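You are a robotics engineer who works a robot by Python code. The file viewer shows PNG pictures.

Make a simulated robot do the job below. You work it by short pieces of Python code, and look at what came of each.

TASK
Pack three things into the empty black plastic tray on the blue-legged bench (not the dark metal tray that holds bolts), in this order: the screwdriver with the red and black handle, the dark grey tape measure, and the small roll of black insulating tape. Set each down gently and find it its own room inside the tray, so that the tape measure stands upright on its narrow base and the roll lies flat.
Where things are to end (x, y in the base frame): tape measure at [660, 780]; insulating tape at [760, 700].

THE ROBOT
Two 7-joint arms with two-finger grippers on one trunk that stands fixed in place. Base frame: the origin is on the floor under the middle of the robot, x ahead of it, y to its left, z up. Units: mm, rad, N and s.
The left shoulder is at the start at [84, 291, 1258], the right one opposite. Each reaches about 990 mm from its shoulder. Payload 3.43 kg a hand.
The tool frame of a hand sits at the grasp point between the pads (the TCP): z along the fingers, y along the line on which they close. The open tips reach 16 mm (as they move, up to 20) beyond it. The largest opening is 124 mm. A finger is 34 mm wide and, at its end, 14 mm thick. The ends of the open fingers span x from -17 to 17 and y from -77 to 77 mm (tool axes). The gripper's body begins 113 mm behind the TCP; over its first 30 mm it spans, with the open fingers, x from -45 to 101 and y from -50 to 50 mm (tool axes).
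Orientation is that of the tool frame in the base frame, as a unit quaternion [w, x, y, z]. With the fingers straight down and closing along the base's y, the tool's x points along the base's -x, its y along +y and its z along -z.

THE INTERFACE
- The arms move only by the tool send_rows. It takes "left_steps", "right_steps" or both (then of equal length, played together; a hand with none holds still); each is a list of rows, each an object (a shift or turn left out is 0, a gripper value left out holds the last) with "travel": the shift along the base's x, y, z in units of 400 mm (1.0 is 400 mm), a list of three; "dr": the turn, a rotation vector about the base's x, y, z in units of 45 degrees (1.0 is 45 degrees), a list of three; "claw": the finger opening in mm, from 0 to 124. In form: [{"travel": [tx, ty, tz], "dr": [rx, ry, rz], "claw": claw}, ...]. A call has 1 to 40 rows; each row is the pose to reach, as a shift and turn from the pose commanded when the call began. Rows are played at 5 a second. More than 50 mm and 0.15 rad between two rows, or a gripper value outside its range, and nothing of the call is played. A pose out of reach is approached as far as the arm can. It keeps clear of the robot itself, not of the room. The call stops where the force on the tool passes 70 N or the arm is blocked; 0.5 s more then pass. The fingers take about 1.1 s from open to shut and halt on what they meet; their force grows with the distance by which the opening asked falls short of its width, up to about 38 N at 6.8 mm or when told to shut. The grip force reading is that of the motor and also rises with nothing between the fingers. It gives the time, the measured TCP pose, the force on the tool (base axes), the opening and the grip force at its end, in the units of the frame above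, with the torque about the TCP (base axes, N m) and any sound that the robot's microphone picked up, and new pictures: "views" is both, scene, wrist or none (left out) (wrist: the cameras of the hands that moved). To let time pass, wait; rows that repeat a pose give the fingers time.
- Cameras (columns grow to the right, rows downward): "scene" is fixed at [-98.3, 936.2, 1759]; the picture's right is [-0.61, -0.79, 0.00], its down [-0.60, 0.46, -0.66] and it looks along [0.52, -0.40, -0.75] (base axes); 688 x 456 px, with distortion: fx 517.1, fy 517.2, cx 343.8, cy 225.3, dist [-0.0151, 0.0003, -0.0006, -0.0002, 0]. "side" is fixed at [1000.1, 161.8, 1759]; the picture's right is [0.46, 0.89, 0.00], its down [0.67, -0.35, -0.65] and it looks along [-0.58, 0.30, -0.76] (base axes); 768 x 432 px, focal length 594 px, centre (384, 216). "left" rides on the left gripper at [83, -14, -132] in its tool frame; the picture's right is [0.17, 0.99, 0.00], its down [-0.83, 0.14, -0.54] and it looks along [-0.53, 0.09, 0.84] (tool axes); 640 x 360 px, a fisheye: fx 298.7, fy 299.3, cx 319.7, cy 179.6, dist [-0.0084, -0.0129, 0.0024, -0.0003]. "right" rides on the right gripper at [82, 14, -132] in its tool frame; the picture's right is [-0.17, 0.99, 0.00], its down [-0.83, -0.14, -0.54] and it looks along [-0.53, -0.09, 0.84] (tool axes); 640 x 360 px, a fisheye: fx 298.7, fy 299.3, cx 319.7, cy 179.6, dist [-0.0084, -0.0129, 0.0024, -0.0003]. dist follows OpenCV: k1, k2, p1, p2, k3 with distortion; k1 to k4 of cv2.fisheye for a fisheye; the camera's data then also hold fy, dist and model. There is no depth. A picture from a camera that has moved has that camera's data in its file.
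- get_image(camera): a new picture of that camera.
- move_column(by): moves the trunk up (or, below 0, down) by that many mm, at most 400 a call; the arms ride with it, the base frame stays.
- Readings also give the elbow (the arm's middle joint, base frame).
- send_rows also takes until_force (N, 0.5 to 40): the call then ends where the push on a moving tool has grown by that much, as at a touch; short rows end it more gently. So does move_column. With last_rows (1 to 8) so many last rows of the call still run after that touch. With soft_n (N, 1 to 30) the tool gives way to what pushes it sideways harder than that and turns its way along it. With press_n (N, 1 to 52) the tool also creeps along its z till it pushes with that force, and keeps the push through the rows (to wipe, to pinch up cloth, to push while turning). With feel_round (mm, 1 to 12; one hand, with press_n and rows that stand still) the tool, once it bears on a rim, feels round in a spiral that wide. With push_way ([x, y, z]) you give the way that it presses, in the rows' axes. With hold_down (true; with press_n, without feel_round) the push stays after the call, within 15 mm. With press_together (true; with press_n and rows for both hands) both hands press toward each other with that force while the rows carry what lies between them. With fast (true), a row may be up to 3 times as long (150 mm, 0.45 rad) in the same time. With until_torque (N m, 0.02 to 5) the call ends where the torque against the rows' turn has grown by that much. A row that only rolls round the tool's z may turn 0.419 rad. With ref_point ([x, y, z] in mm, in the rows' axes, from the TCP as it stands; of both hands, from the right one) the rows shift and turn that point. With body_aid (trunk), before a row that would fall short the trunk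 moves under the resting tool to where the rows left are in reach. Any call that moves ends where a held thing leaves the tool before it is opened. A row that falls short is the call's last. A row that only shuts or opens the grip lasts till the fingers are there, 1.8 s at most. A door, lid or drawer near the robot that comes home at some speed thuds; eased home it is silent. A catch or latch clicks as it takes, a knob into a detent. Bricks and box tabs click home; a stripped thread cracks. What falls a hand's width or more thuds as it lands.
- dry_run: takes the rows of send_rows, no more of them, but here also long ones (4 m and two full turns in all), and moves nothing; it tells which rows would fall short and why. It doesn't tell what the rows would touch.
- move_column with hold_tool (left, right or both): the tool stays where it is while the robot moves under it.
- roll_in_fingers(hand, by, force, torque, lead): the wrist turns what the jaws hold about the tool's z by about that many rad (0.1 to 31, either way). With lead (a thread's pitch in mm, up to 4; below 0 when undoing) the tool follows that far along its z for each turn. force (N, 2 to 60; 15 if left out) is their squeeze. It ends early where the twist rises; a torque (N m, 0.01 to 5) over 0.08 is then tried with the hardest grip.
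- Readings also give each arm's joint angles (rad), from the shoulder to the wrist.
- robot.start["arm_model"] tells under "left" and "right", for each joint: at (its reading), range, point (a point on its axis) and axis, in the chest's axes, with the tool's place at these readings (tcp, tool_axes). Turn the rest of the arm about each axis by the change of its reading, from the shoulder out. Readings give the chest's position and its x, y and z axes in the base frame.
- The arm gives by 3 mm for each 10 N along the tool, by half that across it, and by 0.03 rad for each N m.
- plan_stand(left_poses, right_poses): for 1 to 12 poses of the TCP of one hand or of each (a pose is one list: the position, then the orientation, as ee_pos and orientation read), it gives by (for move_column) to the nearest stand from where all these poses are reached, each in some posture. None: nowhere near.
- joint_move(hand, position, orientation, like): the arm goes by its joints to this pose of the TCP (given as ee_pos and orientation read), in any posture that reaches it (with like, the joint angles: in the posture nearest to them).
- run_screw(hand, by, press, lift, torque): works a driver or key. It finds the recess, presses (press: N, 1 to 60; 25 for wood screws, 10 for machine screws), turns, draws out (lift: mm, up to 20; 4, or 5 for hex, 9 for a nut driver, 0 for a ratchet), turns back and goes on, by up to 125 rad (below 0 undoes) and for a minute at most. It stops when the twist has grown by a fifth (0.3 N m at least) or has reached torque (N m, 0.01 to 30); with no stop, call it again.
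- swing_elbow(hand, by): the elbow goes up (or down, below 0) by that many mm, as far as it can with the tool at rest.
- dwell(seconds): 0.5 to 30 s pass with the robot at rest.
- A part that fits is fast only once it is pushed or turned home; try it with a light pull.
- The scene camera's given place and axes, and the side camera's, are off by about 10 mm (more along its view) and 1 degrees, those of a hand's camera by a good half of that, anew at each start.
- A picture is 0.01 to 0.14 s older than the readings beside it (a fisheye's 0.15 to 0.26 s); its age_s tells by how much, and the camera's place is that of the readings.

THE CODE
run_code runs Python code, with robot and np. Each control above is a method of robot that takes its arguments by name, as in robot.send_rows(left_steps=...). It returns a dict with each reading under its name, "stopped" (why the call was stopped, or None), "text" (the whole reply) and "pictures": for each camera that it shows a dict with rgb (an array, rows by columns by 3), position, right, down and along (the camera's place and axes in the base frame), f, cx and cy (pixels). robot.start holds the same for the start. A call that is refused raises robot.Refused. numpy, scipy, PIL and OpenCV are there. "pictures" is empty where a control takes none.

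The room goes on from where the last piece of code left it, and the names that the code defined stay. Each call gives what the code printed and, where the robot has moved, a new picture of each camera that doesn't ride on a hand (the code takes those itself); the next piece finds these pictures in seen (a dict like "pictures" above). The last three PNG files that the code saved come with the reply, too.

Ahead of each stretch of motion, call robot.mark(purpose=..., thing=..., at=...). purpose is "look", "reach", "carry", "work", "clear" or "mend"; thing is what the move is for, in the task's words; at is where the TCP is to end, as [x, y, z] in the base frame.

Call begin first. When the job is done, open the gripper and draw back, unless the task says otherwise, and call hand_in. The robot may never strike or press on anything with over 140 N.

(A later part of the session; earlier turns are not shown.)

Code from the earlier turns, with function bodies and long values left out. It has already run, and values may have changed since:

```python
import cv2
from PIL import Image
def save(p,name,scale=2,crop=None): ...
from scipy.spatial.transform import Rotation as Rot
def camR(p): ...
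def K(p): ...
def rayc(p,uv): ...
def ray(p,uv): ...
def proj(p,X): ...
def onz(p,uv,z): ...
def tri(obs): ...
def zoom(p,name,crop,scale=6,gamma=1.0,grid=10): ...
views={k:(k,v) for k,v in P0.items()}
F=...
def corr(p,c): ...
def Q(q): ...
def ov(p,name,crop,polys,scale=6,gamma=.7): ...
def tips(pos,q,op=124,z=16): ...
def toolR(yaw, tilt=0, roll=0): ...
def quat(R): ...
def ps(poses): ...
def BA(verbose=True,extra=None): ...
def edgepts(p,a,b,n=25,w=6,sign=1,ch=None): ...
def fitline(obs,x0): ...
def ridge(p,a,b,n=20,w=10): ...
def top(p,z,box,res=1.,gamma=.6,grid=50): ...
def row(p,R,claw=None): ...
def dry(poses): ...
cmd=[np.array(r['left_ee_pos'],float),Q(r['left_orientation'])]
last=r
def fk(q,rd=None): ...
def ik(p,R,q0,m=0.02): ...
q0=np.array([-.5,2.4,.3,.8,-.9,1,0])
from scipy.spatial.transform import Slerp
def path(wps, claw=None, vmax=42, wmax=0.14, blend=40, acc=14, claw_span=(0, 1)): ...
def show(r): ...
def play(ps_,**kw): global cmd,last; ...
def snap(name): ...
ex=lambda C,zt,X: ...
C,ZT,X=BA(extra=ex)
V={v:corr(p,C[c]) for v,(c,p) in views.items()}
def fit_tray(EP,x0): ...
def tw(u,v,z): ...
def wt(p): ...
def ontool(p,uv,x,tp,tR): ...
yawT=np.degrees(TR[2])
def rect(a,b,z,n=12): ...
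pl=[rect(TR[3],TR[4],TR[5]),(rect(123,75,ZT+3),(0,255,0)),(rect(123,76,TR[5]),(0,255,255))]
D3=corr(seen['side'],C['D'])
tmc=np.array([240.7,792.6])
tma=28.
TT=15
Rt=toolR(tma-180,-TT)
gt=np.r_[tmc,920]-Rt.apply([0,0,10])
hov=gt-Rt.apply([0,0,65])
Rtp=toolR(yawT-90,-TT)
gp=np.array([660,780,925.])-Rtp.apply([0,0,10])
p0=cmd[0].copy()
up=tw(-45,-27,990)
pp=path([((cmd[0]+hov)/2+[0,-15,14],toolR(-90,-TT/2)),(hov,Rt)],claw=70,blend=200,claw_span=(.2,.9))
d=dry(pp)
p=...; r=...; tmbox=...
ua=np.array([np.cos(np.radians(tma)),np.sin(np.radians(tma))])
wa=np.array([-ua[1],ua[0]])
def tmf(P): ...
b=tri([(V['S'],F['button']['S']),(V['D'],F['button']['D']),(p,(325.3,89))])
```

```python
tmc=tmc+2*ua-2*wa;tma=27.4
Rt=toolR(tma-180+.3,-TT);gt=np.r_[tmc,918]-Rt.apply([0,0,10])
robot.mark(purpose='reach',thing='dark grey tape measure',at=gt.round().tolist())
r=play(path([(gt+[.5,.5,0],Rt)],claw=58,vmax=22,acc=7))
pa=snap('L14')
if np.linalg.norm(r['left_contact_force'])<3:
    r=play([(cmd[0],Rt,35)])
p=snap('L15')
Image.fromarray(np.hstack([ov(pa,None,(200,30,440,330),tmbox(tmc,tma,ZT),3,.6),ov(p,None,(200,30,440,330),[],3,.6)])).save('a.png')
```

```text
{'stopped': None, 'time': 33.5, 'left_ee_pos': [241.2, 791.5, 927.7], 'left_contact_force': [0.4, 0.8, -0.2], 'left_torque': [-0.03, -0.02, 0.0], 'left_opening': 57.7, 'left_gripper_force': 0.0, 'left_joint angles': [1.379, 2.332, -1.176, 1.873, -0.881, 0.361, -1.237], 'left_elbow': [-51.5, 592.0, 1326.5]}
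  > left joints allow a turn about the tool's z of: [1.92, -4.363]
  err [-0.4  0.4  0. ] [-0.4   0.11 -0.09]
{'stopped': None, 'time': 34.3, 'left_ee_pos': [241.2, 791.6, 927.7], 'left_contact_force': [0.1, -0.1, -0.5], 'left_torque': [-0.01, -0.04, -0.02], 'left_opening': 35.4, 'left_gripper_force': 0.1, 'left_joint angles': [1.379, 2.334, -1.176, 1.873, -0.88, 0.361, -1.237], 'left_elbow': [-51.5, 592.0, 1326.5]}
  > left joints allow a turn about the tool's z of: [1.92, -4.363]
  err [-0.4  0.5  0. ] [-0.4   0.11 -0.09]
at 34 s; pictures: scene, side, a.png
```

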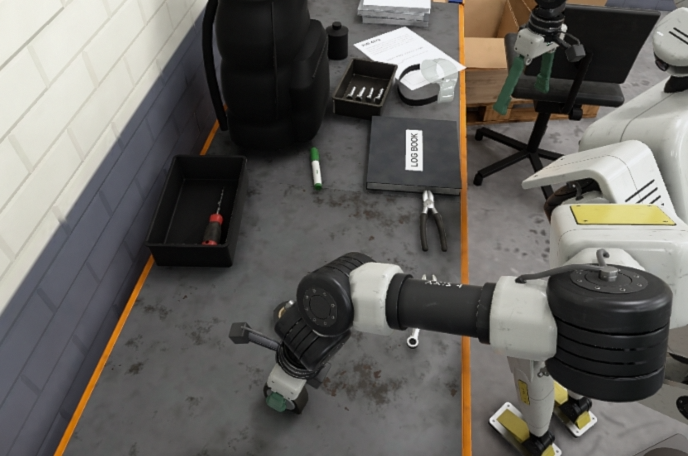

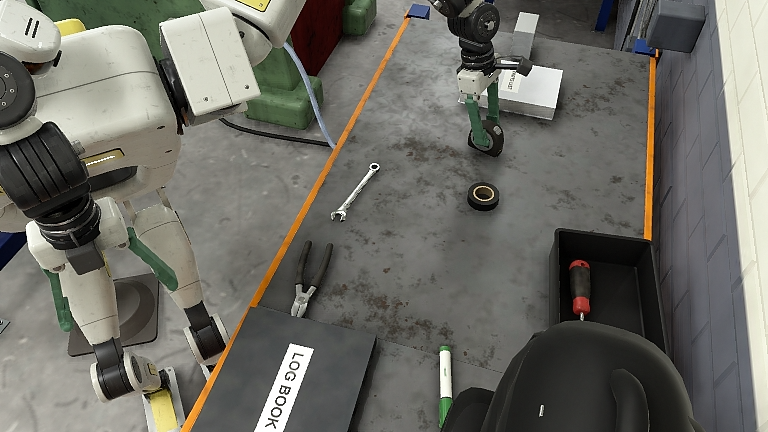

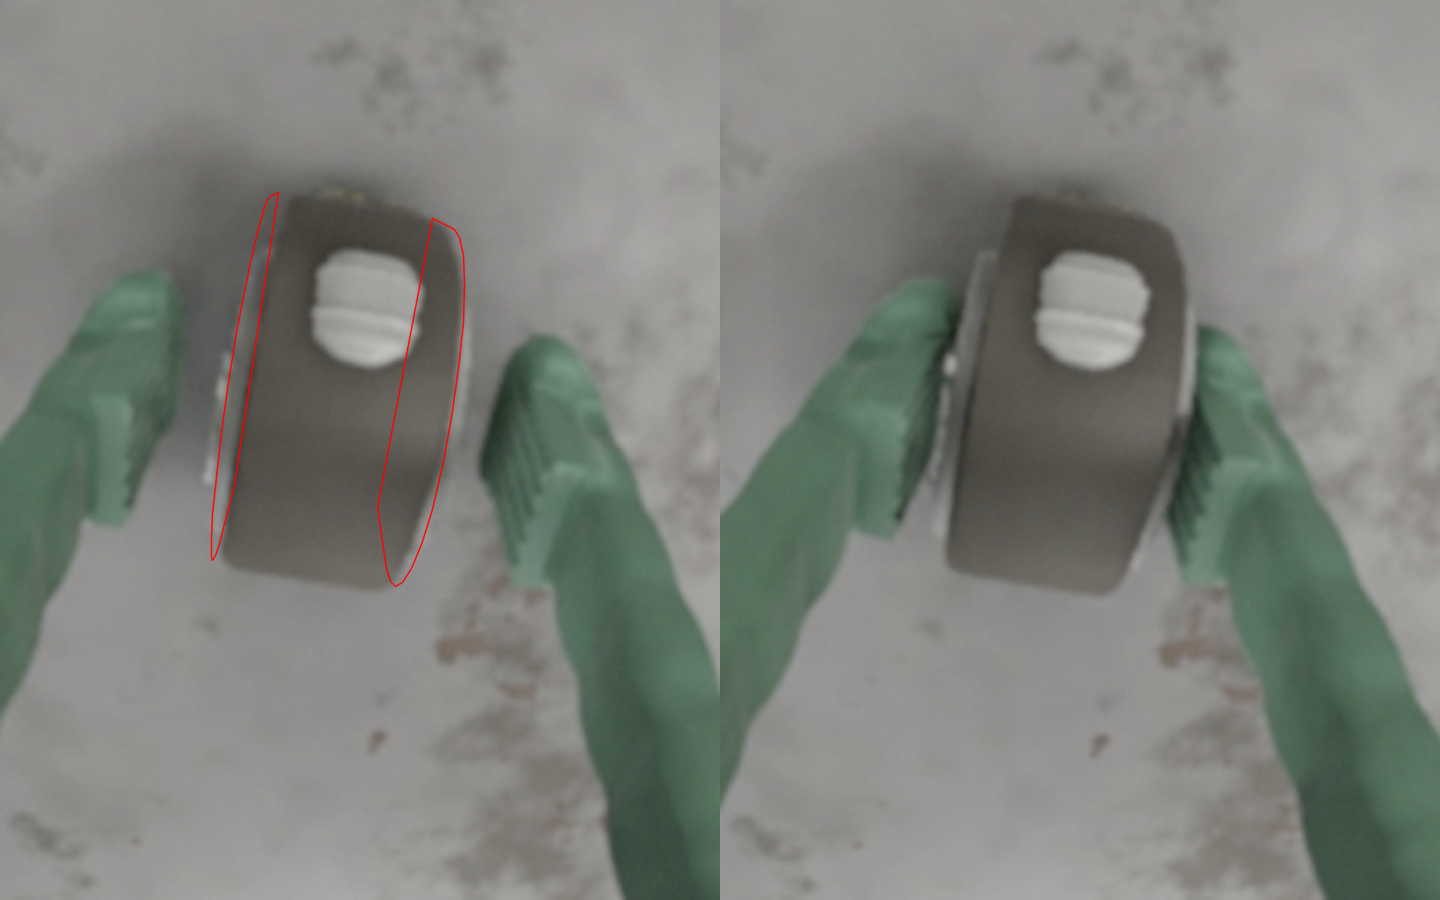

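```python
r=play([(cmd[0],Rt,29)])
p=snap('L15');b=ov(p,None,(200,30,440,330),[],3,.6);Image.fromarray(b).save('a.png')
```

```text
{'stopped': None, 'time': 35.2, 'left_ee_pos': [241.3, 791.5, 927.6], 'left_contact_force': [-0.1, -0.6, -0.2], 'left_torque': [-0.01, 0.01, -0.02], 'left_opening': 32.2, 'left_gripper_force': 14.9, 'left_joint angles': [1.379, 2.332, -1.176, 1.873, -0.88, 0.361, -1.237], 'left_elbow': [-53.4, 590.1, 1322.1]}
  > left joints allow a turn about the tool's z of: [1.92, -4.363]
  err [-0.3  0.4 -0.1] [-0.4   0.11 -0.09]
at 35 s; pictures: scene, side, a.png
```

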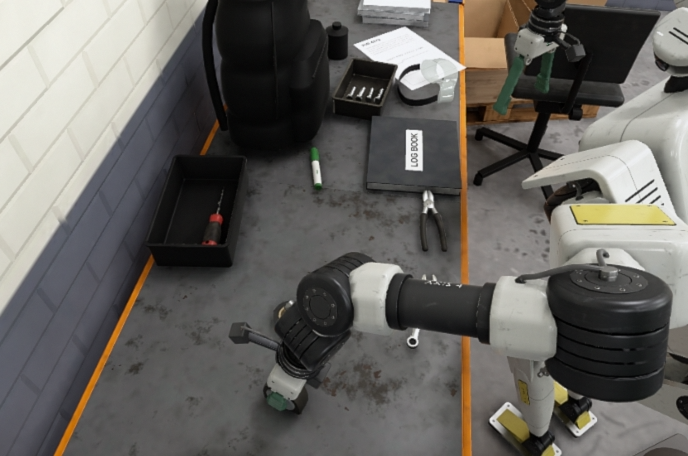

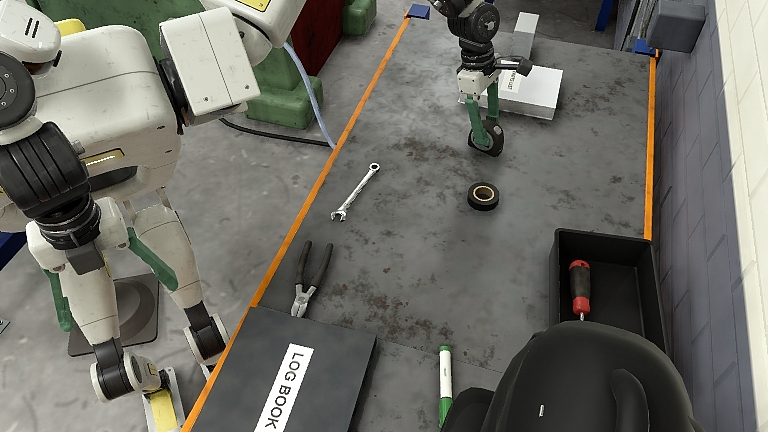

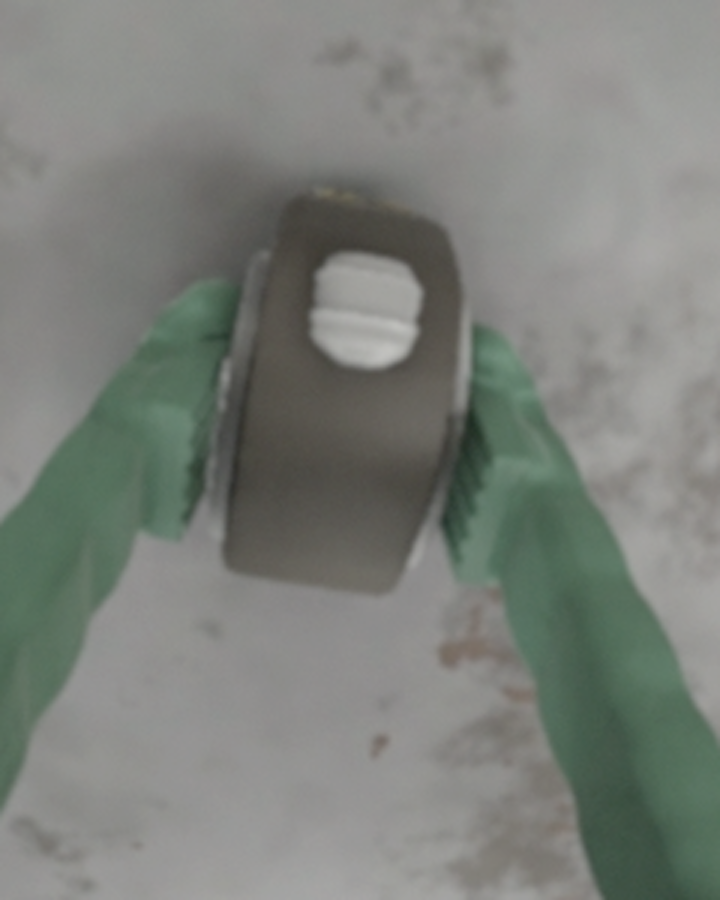

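```python
tp=np.array(last['left_ee_pos']);tR=Q(last['left_orientation'])
tm_in=tR.inv().apply(np.r_[tmc,ZT]-tp)   # base centre in the tool frame
Rtp=Rot.from_euler('z',yawT+90-tma,degrees=True)*tR
ZF=884.5
gp=np.array([660,780,ZF])-Rtp.apply(tm_in);print(tm_in,gp)
robot.mark(purpose='carry',thing='dark grey tape measure',at=gp.round().tolist())
ref=p['rgb'][100:220,290:345].copy()
def shift(p,ref,x0,y0):
    m=cv2.matchTemplate(p['rgb'][y0-20:y0+ref.shape[0]+20,x0-20:x0+ref.shape[1]+20],ref,cv2.TM_CCOEFF_NORMED);_,v,_,l=cv2.minMaxLoc(m);return np.array(l)-20,v
r=play(path([(cmd[0]+[6,0,22],Rt)],vmax=12,acc=6))
p=snap('L16');s,v=shift(p,ref,290,100);print(s,v)
if not r['stopped'] and np.abs(s).max()<=2:
    Rm=Slerp([0,1],Rot.concatenate([Rt,Rtp]))(.5)
    pp=path([([420,775,1024],Rm),(gp+[-6,-8,88],Rtp)],vmax=36,acc=8,blend=90);d=dry(pp);print(len(pp),d)
    if d.startswith('every'):
        r=play(pp);p=snap('L17');print(shift(p,ref,290,100))
ov(p,'a.png',(0,0,640,360),pl+[(q,(255,255,0)) for q in tmbox([660,780],yawT+90,ZF)],2,.55)
```

```text
[-10.21515831   0.47926526  46.73176428] [658.2128423  778.85502539 932.29050165]
{'stopped': None, 'time': 36.3, 'left_ee_pos': [246.9, 791.5, 949.4], 'left_contact_force': [0.8, -0.6, -2.5], 'left_torque': [0.0, 0.0, 0.02], 'left_opening': 32.2, 'left_gripper_force': 14.0, 'left_joint angles': [1.347, 2.351, -1.114, 1.861, -0.908, 0.401, -1.229], 'left_elbow': [-48.5, 583.6, 1332.4]}
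  > left joints allow a turn about the tool's z of: [1.92, -4.363]
  err [-0.7  0.4 -0.3] [-0.4   0.11 -0.09]
[0 0] 0.9979650974273682
16 every row is in reach
{'stopped': None, 'time': 40.0, 'left_ee_pos': [651.0, 771.8, 1021.4], 'left_contact_force': [-1.0, 0.0, -2.6], 'left_torque': [0.02, 0.0, -0.01], 'left_opening': 32.2, 'left_gripper_force': 13.9, 'left_joint angles': [-0.211, 2.47, 0.063, 0.815, -0.955, 0.853, -0.525], 'left_elbow': [350.9, 525.7, 1313.1]}
  > left joints allow a turn about the tool's z of: [2.793, -4.014]
  err [-1.2  0.9  1.1] [-0.06  0.21  0.03]
(array([-1,  0]), 0.7866654396057129)
at 40 s; pictures: scene, side, a.png
```

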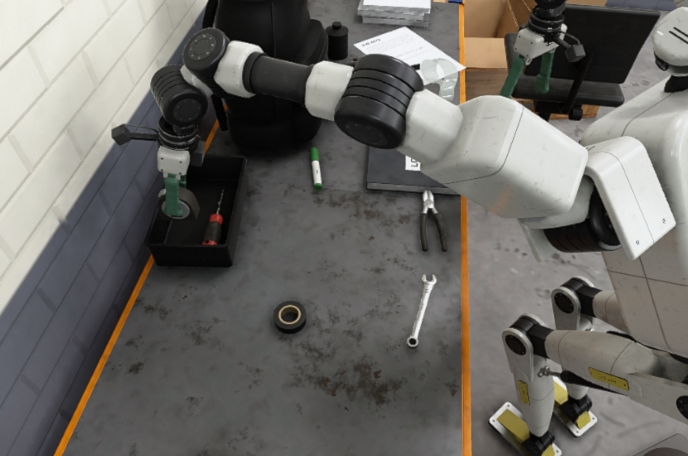

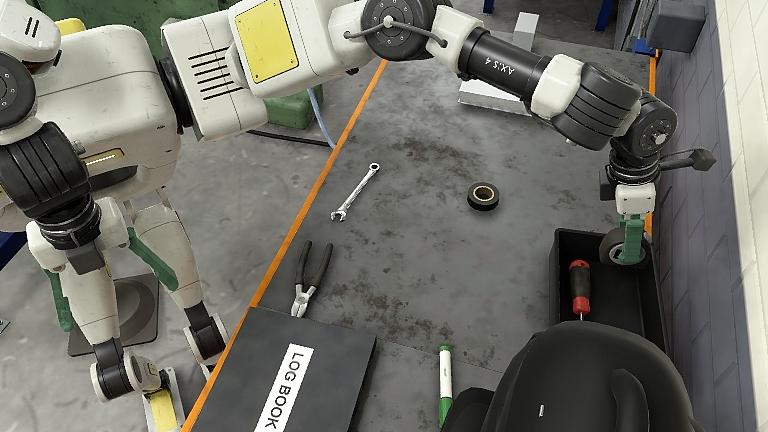

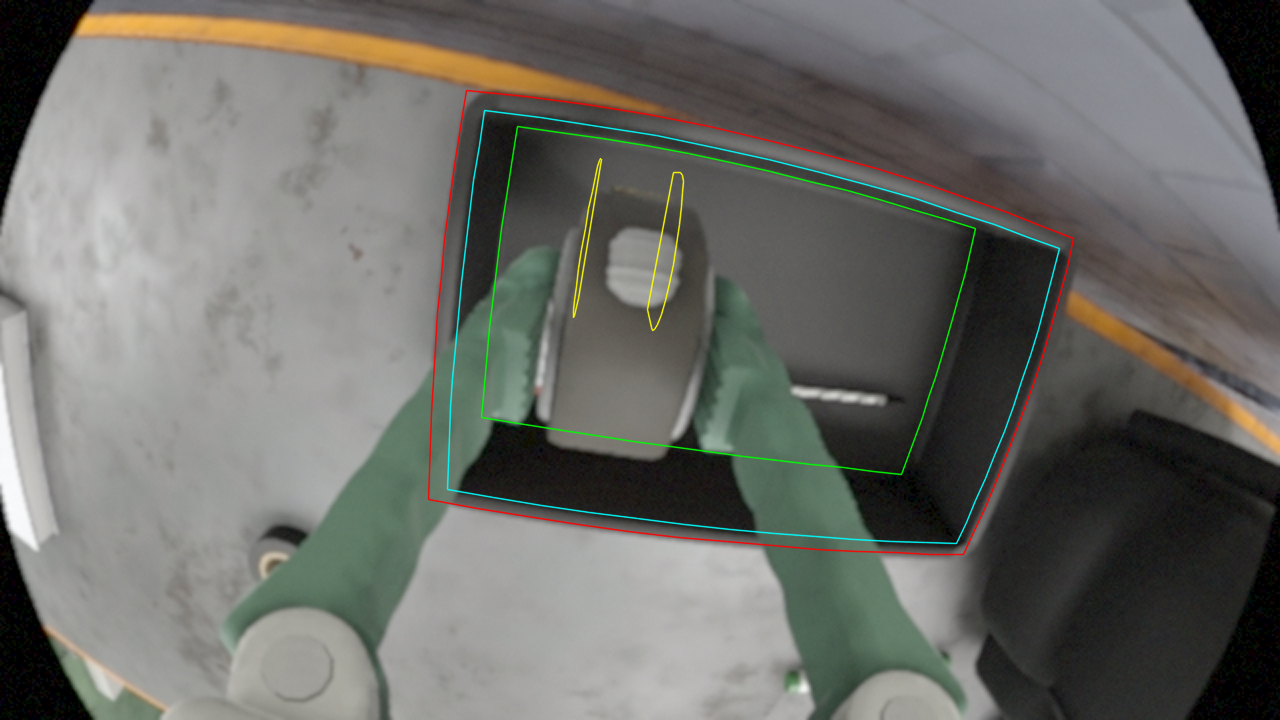

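```python
gpc=gp+[1,-.7,0]
pp=path([(gpc+[0,0,55],Rtp),(gpc+[0,0,7],Rtp)],vmax=20,acc=6,blend=20);d=dry(pp);print(d)
r=play(pp)
if not r['stopped'] and np.linalg.norm(np.array(r['left_contact_force'])-[0,0,-2.4])<2.2:
    r=play([(gpc+[0,0,z],Rtp,None) for z in np.arange(5.5,-6,-1.5)],until_force=2.5)
p=snap('L18');ov(p,'a.png',(0,0,640,360),pl+[(q,(255,255,0)) for q in tmbox([660,780],yawT+90,ZF)],2,.55)
print('base',np.array(last['left_ee_pos'])+Q(last['left_orientation']).apply(tm_in))
```

```text
every row is in reach
{'stopped': None, 'time': 41.9, 'left_ee_pos': [659.2, 777.3, 938.9], 'left_contact_force': [0.4, -0.2, -2.7], 'left_torque': [0.03, 0.03, 0.02], 'left_opening': 32.2, 'left_gripper_force': 14.6, 'left_joint angles': [-0.325, 2.402, 0.143, 0.853, -0.853, 0.733, -0.45], 'left_elbow': [356.5, 549.3, 1275.8]}
  > left joints allow a turn about the tool's z of: [3.142, -4.189]
  err [-0.  -0.9 -0.4] [-0.06  0.21  0.03]
{'stopped': "stopped in row 8 (left hand): the force on the tool changed by as much as was asked; the commanded pose now lies on the row's line, as far along as the tool got", 'time': 44.0, 'left_ee_pos': [659.2, 777.6, 931.0], 'left_contact_force': [0.6, 0.2, -2.9], 'left_torque': [0.02, 0.0, -0.05], 'left_opening': 32.2, 'left_gripper_force': 14.8, 'left_joint angles': [-0.337, 2.396, 0.152, 0.857, -0.843, 0.721, -0.44], 'left_elbow': [357.6, 546.9, 1270.2]}
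  > left joints allow a turn about the tool's z of: [3.142, -4.189]
  > stopped in row 8 (left hand): the force on the tool changed by as much as was asked; the commanded pose now lies on the row's line, as far along as the tool got
  err [-0.  -0.6  3.7] [0.09 0.16 0.04]
base [660.85666609 778.82180466 883.20669923]
at 44 s; pictures: scene, side, a.png
```

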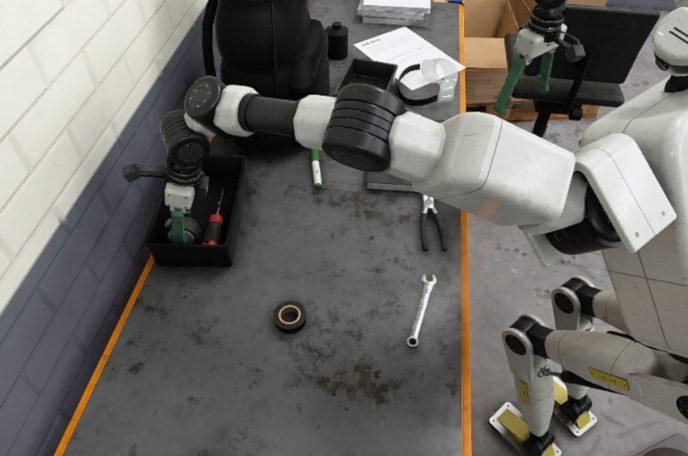

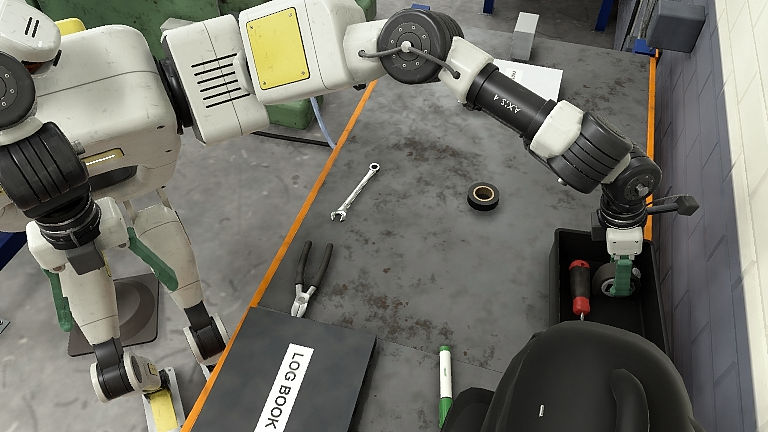

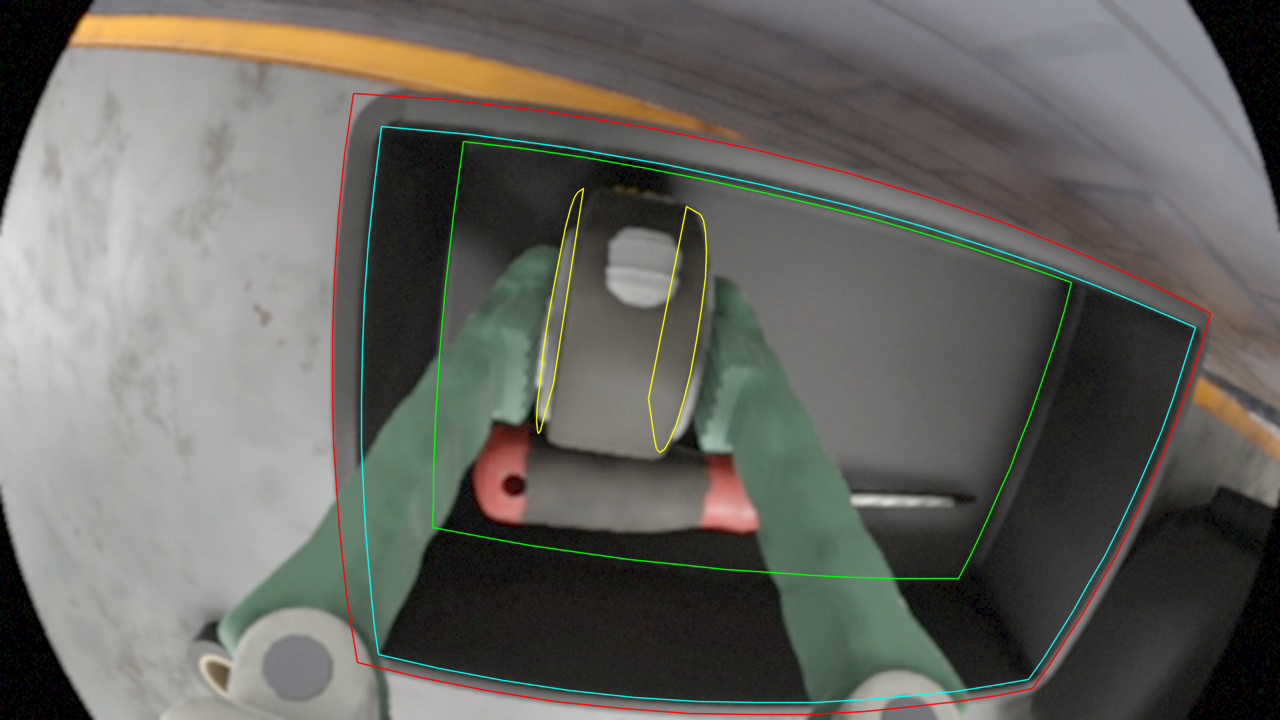

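```python
V={v:corr(q,C[c]) for v,(c,q) in views.items()}
rc=np.array([368.7,700.6])
def circ(c,rad,z): return np.array([[c[0]+rad*np.cos(t),c[1]+rad*np.sin(t),z] for t in np.linspace(0,2*np.pi,48)])
cs=[circ(rc,29,898.5),(circ(rc,29,ZT),(0,255,0))]
Image.fromarray(np.hstack([ov(V['L13'],None,(436,33,516,113),cs,6,.6),ov(V['L1'],None,(32,53,112,133),cs,6,.6),ov(D3,None,(463,176,503,216),cs,12,.6)])).save('a.png')
back=cmd[0]-cmd[1].apply([0,0,70])
for yaw in (-150,-158):
  for t in (15,16,17,18,20):
    R=toolR(yaw,-t);pk=np.r_[rc,893]-R.apply([-3,0,10.7]);pe=pk+np.r_[[760,700]-rc,3]
    out=[]
    for extra in (0,6):
        e=np.array([.87,.5,0])*extra
        out.append(dry([(back,cmd[1]),(pk+[0,0,80],R),(pk,R),(pk+[0,0,90],R),(pe-R.apply([0,0,92])+e,R),(pe+e-[0,0,4],R)])[:40])
    print(yaw,t,ik(pe,R,q0)[0].round(2),out)
```

```text
-150 15 [-0.58  2.55  0.31  0.6  -0.77  0.84 -0.71] ['every row is in reach', 'left hand would fall short: row 5, 6 (ro']
-150 16 [-0.59  2.53  0.38  0.59 -0.84  0.79 -0.78] ['every row is in reach', 'every row is in reach']
-150 17 [-0.57  2.51  0.41  0.64 -0.85  0.73 -0.78] ['every row is in reach', 'every row is in reach']
-150 18 [-0.54  2.49  0.42  0.7  -0.84  0.68 -0.76] ['every row is in reach', 'every row is in reach']
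-150 20 [-0.48  2.47  0.38  0.81 -0.77  0.6  -0.69] ['every row is in reach', 'every row is in reach']
-158 15 [-0.56  2.53  0.25  0.63 -0.67  0.88 -0.77] ['every row is in reach', 'every row is in reach']
-158 16 [-0.53  2.52  0.24  0.69 -0.64  0.84 -0.75] ['every row is in reach', 'every row is in reach']
-158 17 [-0.5   2.51  0.23  0.75 -0.61  0.79 -0.72] ['every row is in reach', 'every row is in reach']
-158 18 [-0.48  2.5   0.22  0.8  -0.58  0.76 -0.69] ['every row is in reach', 'every row is in reach']
-158 20 [-0.43  2.48  0.18  0.88 -0.53  0.69 -0.64] ['every row is in reach', 'every row is in reach']
at 44 s; pictures: scene, side, a.png
```

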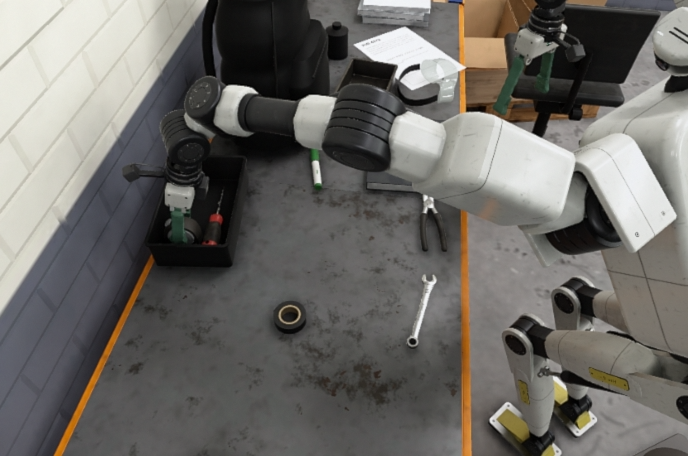

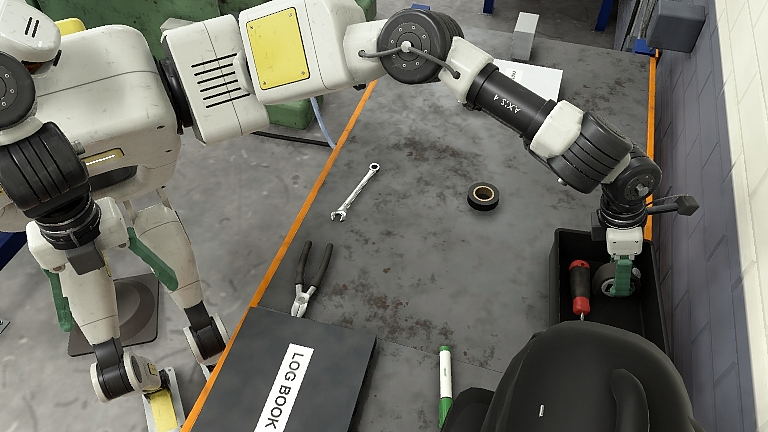

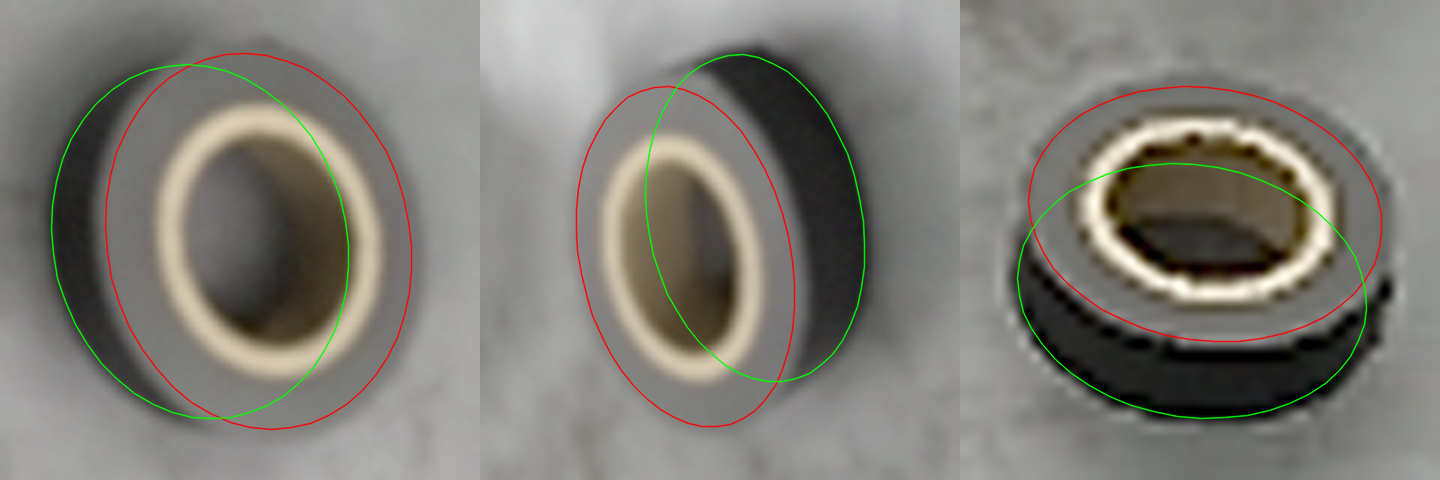

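```python
Rr=toolR(-157,-16);pk=np.r_[rc,892]-Rr.apply([-2,0,10.7]);print(pk)
R0=cmd[1];p0=cmd[0]+[0,0,-.8];back=p0-R0.apply([0,0,70])
robot.mark(purpose='clear',thing='dark grey tape measure',at=back.round().tolist())
r=play([(p0,R0,40),(p0,R0,52)])
if np.linalg.norm(r['left_contact_force'])<3:
    r=play(path([(back,R0)],vmax=30,acc=9))
    p=snap('L19');ov(p,'a.png',(0,0,640,360),pl+[(q,(255,255,0)) for q in tmbox([660,780],yawT+90,883)],2,.55)
    robot.mark(purpose='reach',thing='small roll of black insulating tape',at=pk.round().tolist())
    hov=pk-Rr.apply([0,0,42])
    pp=path([([455,725,1002],toolR(-148,-16)),(hov,Rr)],claw=82,blend=70,acc=12,claw_span=(.2,.9));d=dry(pp);print(len(pp),d)
    if d.startswith('every') and not r['stopped']:
        r=play(pp);p=snap('L20')
        ov(p,'b.png',(180,30,460,260),[circ(rc,30.5,898),circ(rc,19.5,898),(circ(rc,30.5,ZT),(0,255,0))],4,.6)
```

```text
[367.75482901 700.19879872 902.83677486]
{'stopped': None, 'time': 45.1, 'left_ee_pos': [659.5, 777.2, 930.1], 'left_contact_force': [0.5, 0.3, 0.4], 'left_torque': [-0.02, 0.01, 0.02], 'left_opening': 52.3, 'left_gripper_force': 0.1, 'left_joint angles': [-0.333, 2.393, 0.154, 0.867, -0.843, 0.714, -0.44], 'left_elbow': [356.2, 548.2, 1274.9]}
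  > left joints allow a turn about the tool's z of: [3.142, -4.189]
  err [ 0.3 -0.4 -0.1] [-0.15  0.05 -0.01]
{'stopped': None, 'time': 46.6, 'left_ee_pos': [647.2, 762.3, 998.1], 'left_contact_force': [-0.5, -0.2, -0.1], 'left_torque': [-0.02, 0.0, 0.0], 'left_opening': 52.3, 'left_gripper_force': 0.2, 'left_joint angles': [-0.183, 2.436, 0.089, 0.918, -0.932, 0.764, -0.478], 'left_elbow': [342.3, 536.2, 1314.0]}
  > left joints allow a turn about the tool's z of: [2.967, -3.84]
  err [-1.2 -1.2  0.2] [-0.1  -0.05 -0.01]
11 every row is in reach
{'stopped': None, 'time': 49.2, 'left_ee_pos': [357.0, 695.5, 942.7], 'left_contact_force': [-0.3, 0.1, 0.3], 'left_torque': [-0.02, -0.01, -0.01], 'left_opening': 81.3, 'left_gripper_force': 0.1, 'left_joint angles': [1.162, 2.251, -0.808, 2.068, -0.894, 0.271, -0.925], 'left_elbow': [12.2, 606.2, 1340.1]}
  > left joints allow a turn about the tool's z of: [2.094, -4.014]
  err [-0.1 -0.2 -0.5] [-0.31 -0.14  0.14]
at 49 s; pictures: scene, side, a.png, b.png
```

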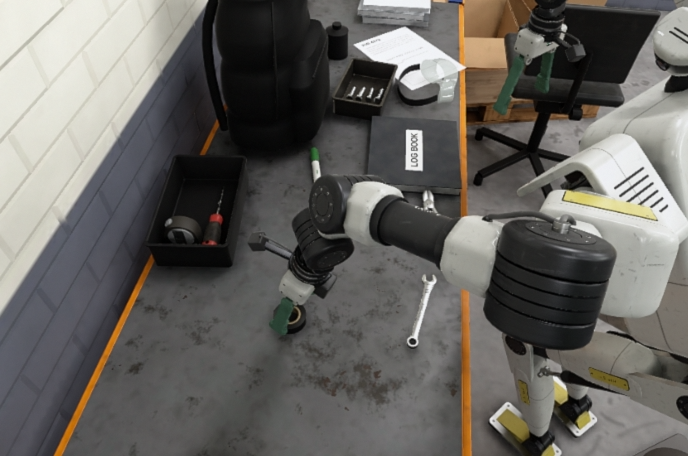

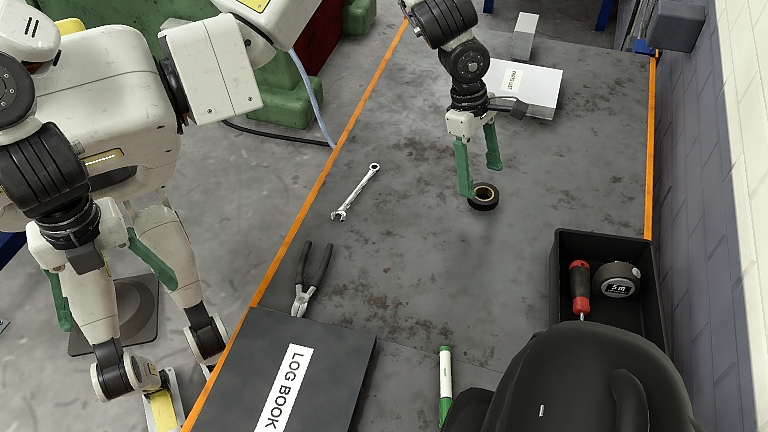

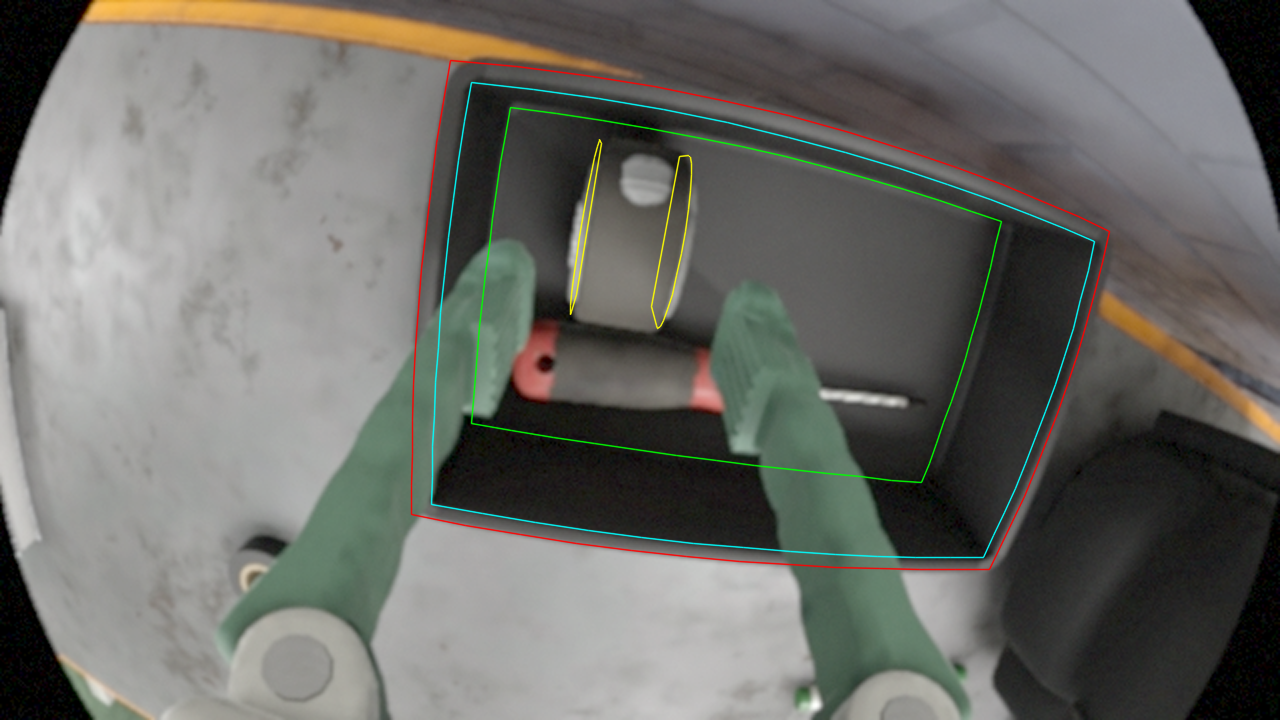

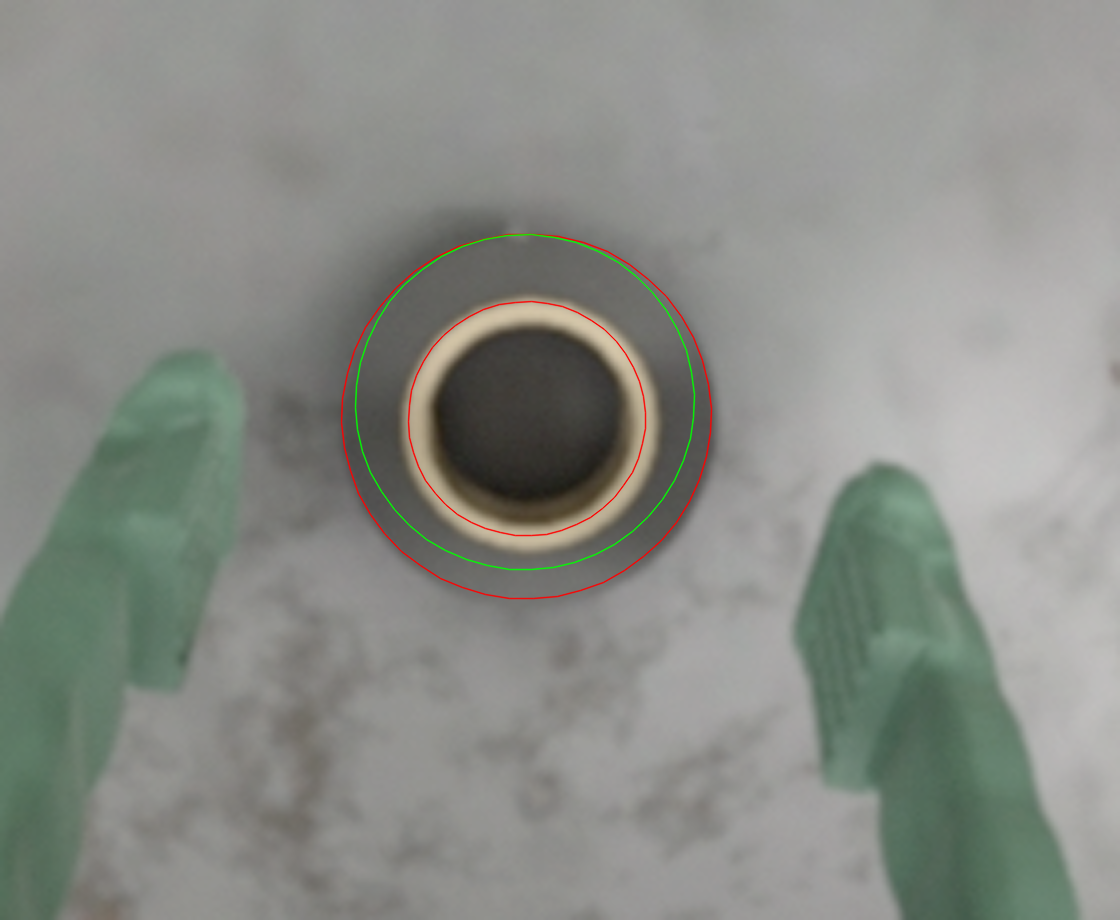

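```python
rc=onz(p,(180+530.5/4-.5,30+424/4-.5),898)[:2];print(rc)
pk=np.r_[rc,892]-Rr.apply([-1.5,0,10.7])
r=play(path([(pk+[0,0,4],Rr)],claw=74,vmax=18,acc=7))
if np.linalg.norm(r['left_contact_force'])<2.5:
    r=play([(pk+[0,0,z],Rr,None) for z in np.arange(2.5,-5.5,-1.3)],until_force=2.0)
pa=snap('L21');a=ov(pa,None,(180,30,460,280),[circ(rc,30.5,898)],3,.6);Image.fromarray(a).save('a.png')
```

```text
[368.45045555 699.69126555]
{'stopped': None, 'time': 50.7, 'left_ee_pos': [366.8, 700.2, 906.7], 'left_contact_force': [0.1, -0.1, -0.3], 'left_torque': [-0.01, -0.01, 0.0], 'left_opening': 73.7, 'left_gripper_force': 0.1, 'left_joint angles': [1.126, 2.176, -0.838, 2.047, -0.869, 0.195, -0.929], 'left_elbow': [28.9, 620.2, 1323.6]}
  > left joints allow a turn about the tool's z of: [2.094, -4.014]
  err [-0.3  1.1  0. ] [-0.16  0.24  0.18]
{'stopped': "stopped in row 7 (left hand): the force on the tool changed by as much as was asked; the commanded pose now lies on the row's line, as far along as the tool got", 'time': 52.5, 'left_ee_pos': [367.3, 698.5, 900.7], 'left_contact_force': [-0.2, -0.1, 0.3], 'left_torque': [-0.01, 0.05, 0.02], 'left_opening': 73.7, 'left_gripper_force': 0.0, 'left_joint angles': [1.124, 2.169, -0.845, 2.047, -0.862, 0.185, -0.929], 'left_elbow': [29.3, 621.4, 1319.2]}
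  > left joints allow a turn about the tool's z of: [2.094, -4.014]
  > stopped in row 7 (left hand): the force on the tool changed by as much as was asked; the commanded pose now lies on the row's line, as far along as the tool got
  err [ 0.2 -0.6  3.3] [-0.15  0.26  0.05]
at 53 s; pictures: scene, side, a.png
```

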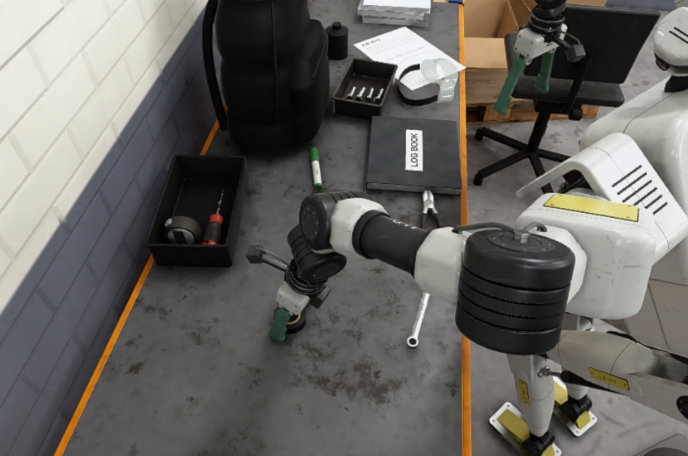

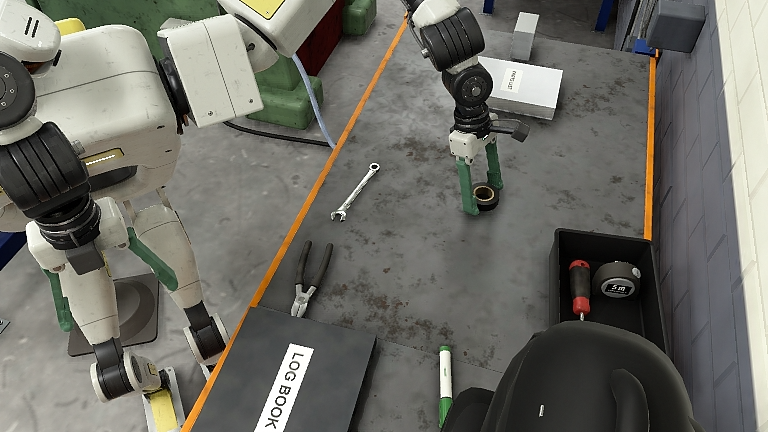

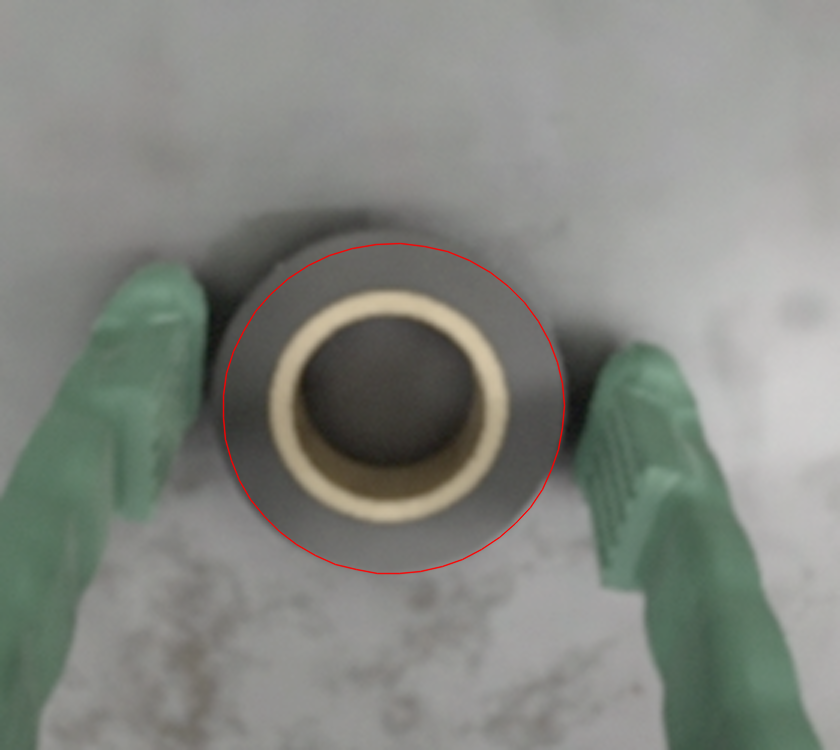

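```python
g=cmd[0]+[0,.5,.7];R0=cmd[1]
r=play([(g,R0,66),(g,R0,59)])
p=snap('L22');b=ov(p,None,(180,30,460,280),[circ(rc,31.5,898)],3,.6);Image.fromarray(np.hstack([a,b])).save('a.png')
```

```text
{'stopped': None, 'time': 53.4, 'left_ee_pos': [367.4, 700.2, 902.1], 'left_contact_force': [-0.4, -0.4, -0.1], 'left_torque': [0.07, -0.01, -0.01], 'left_opening': 60.1, 'left_gripper_force': 1.2, 'left_joint angles': [1.134, 2.173, -0.855, 2.047, -0.853, 0.188, -0.932], 'left_elbow': [28.7, 623.5, 1319.2]}
  > left joints allow a turn about the tool's z of: [2.094, -4.014]
  err [0.1 1.2 0.7] [-0.2  -0.29  0.21]
at 53 s; pictures: scene, side, a.png
```

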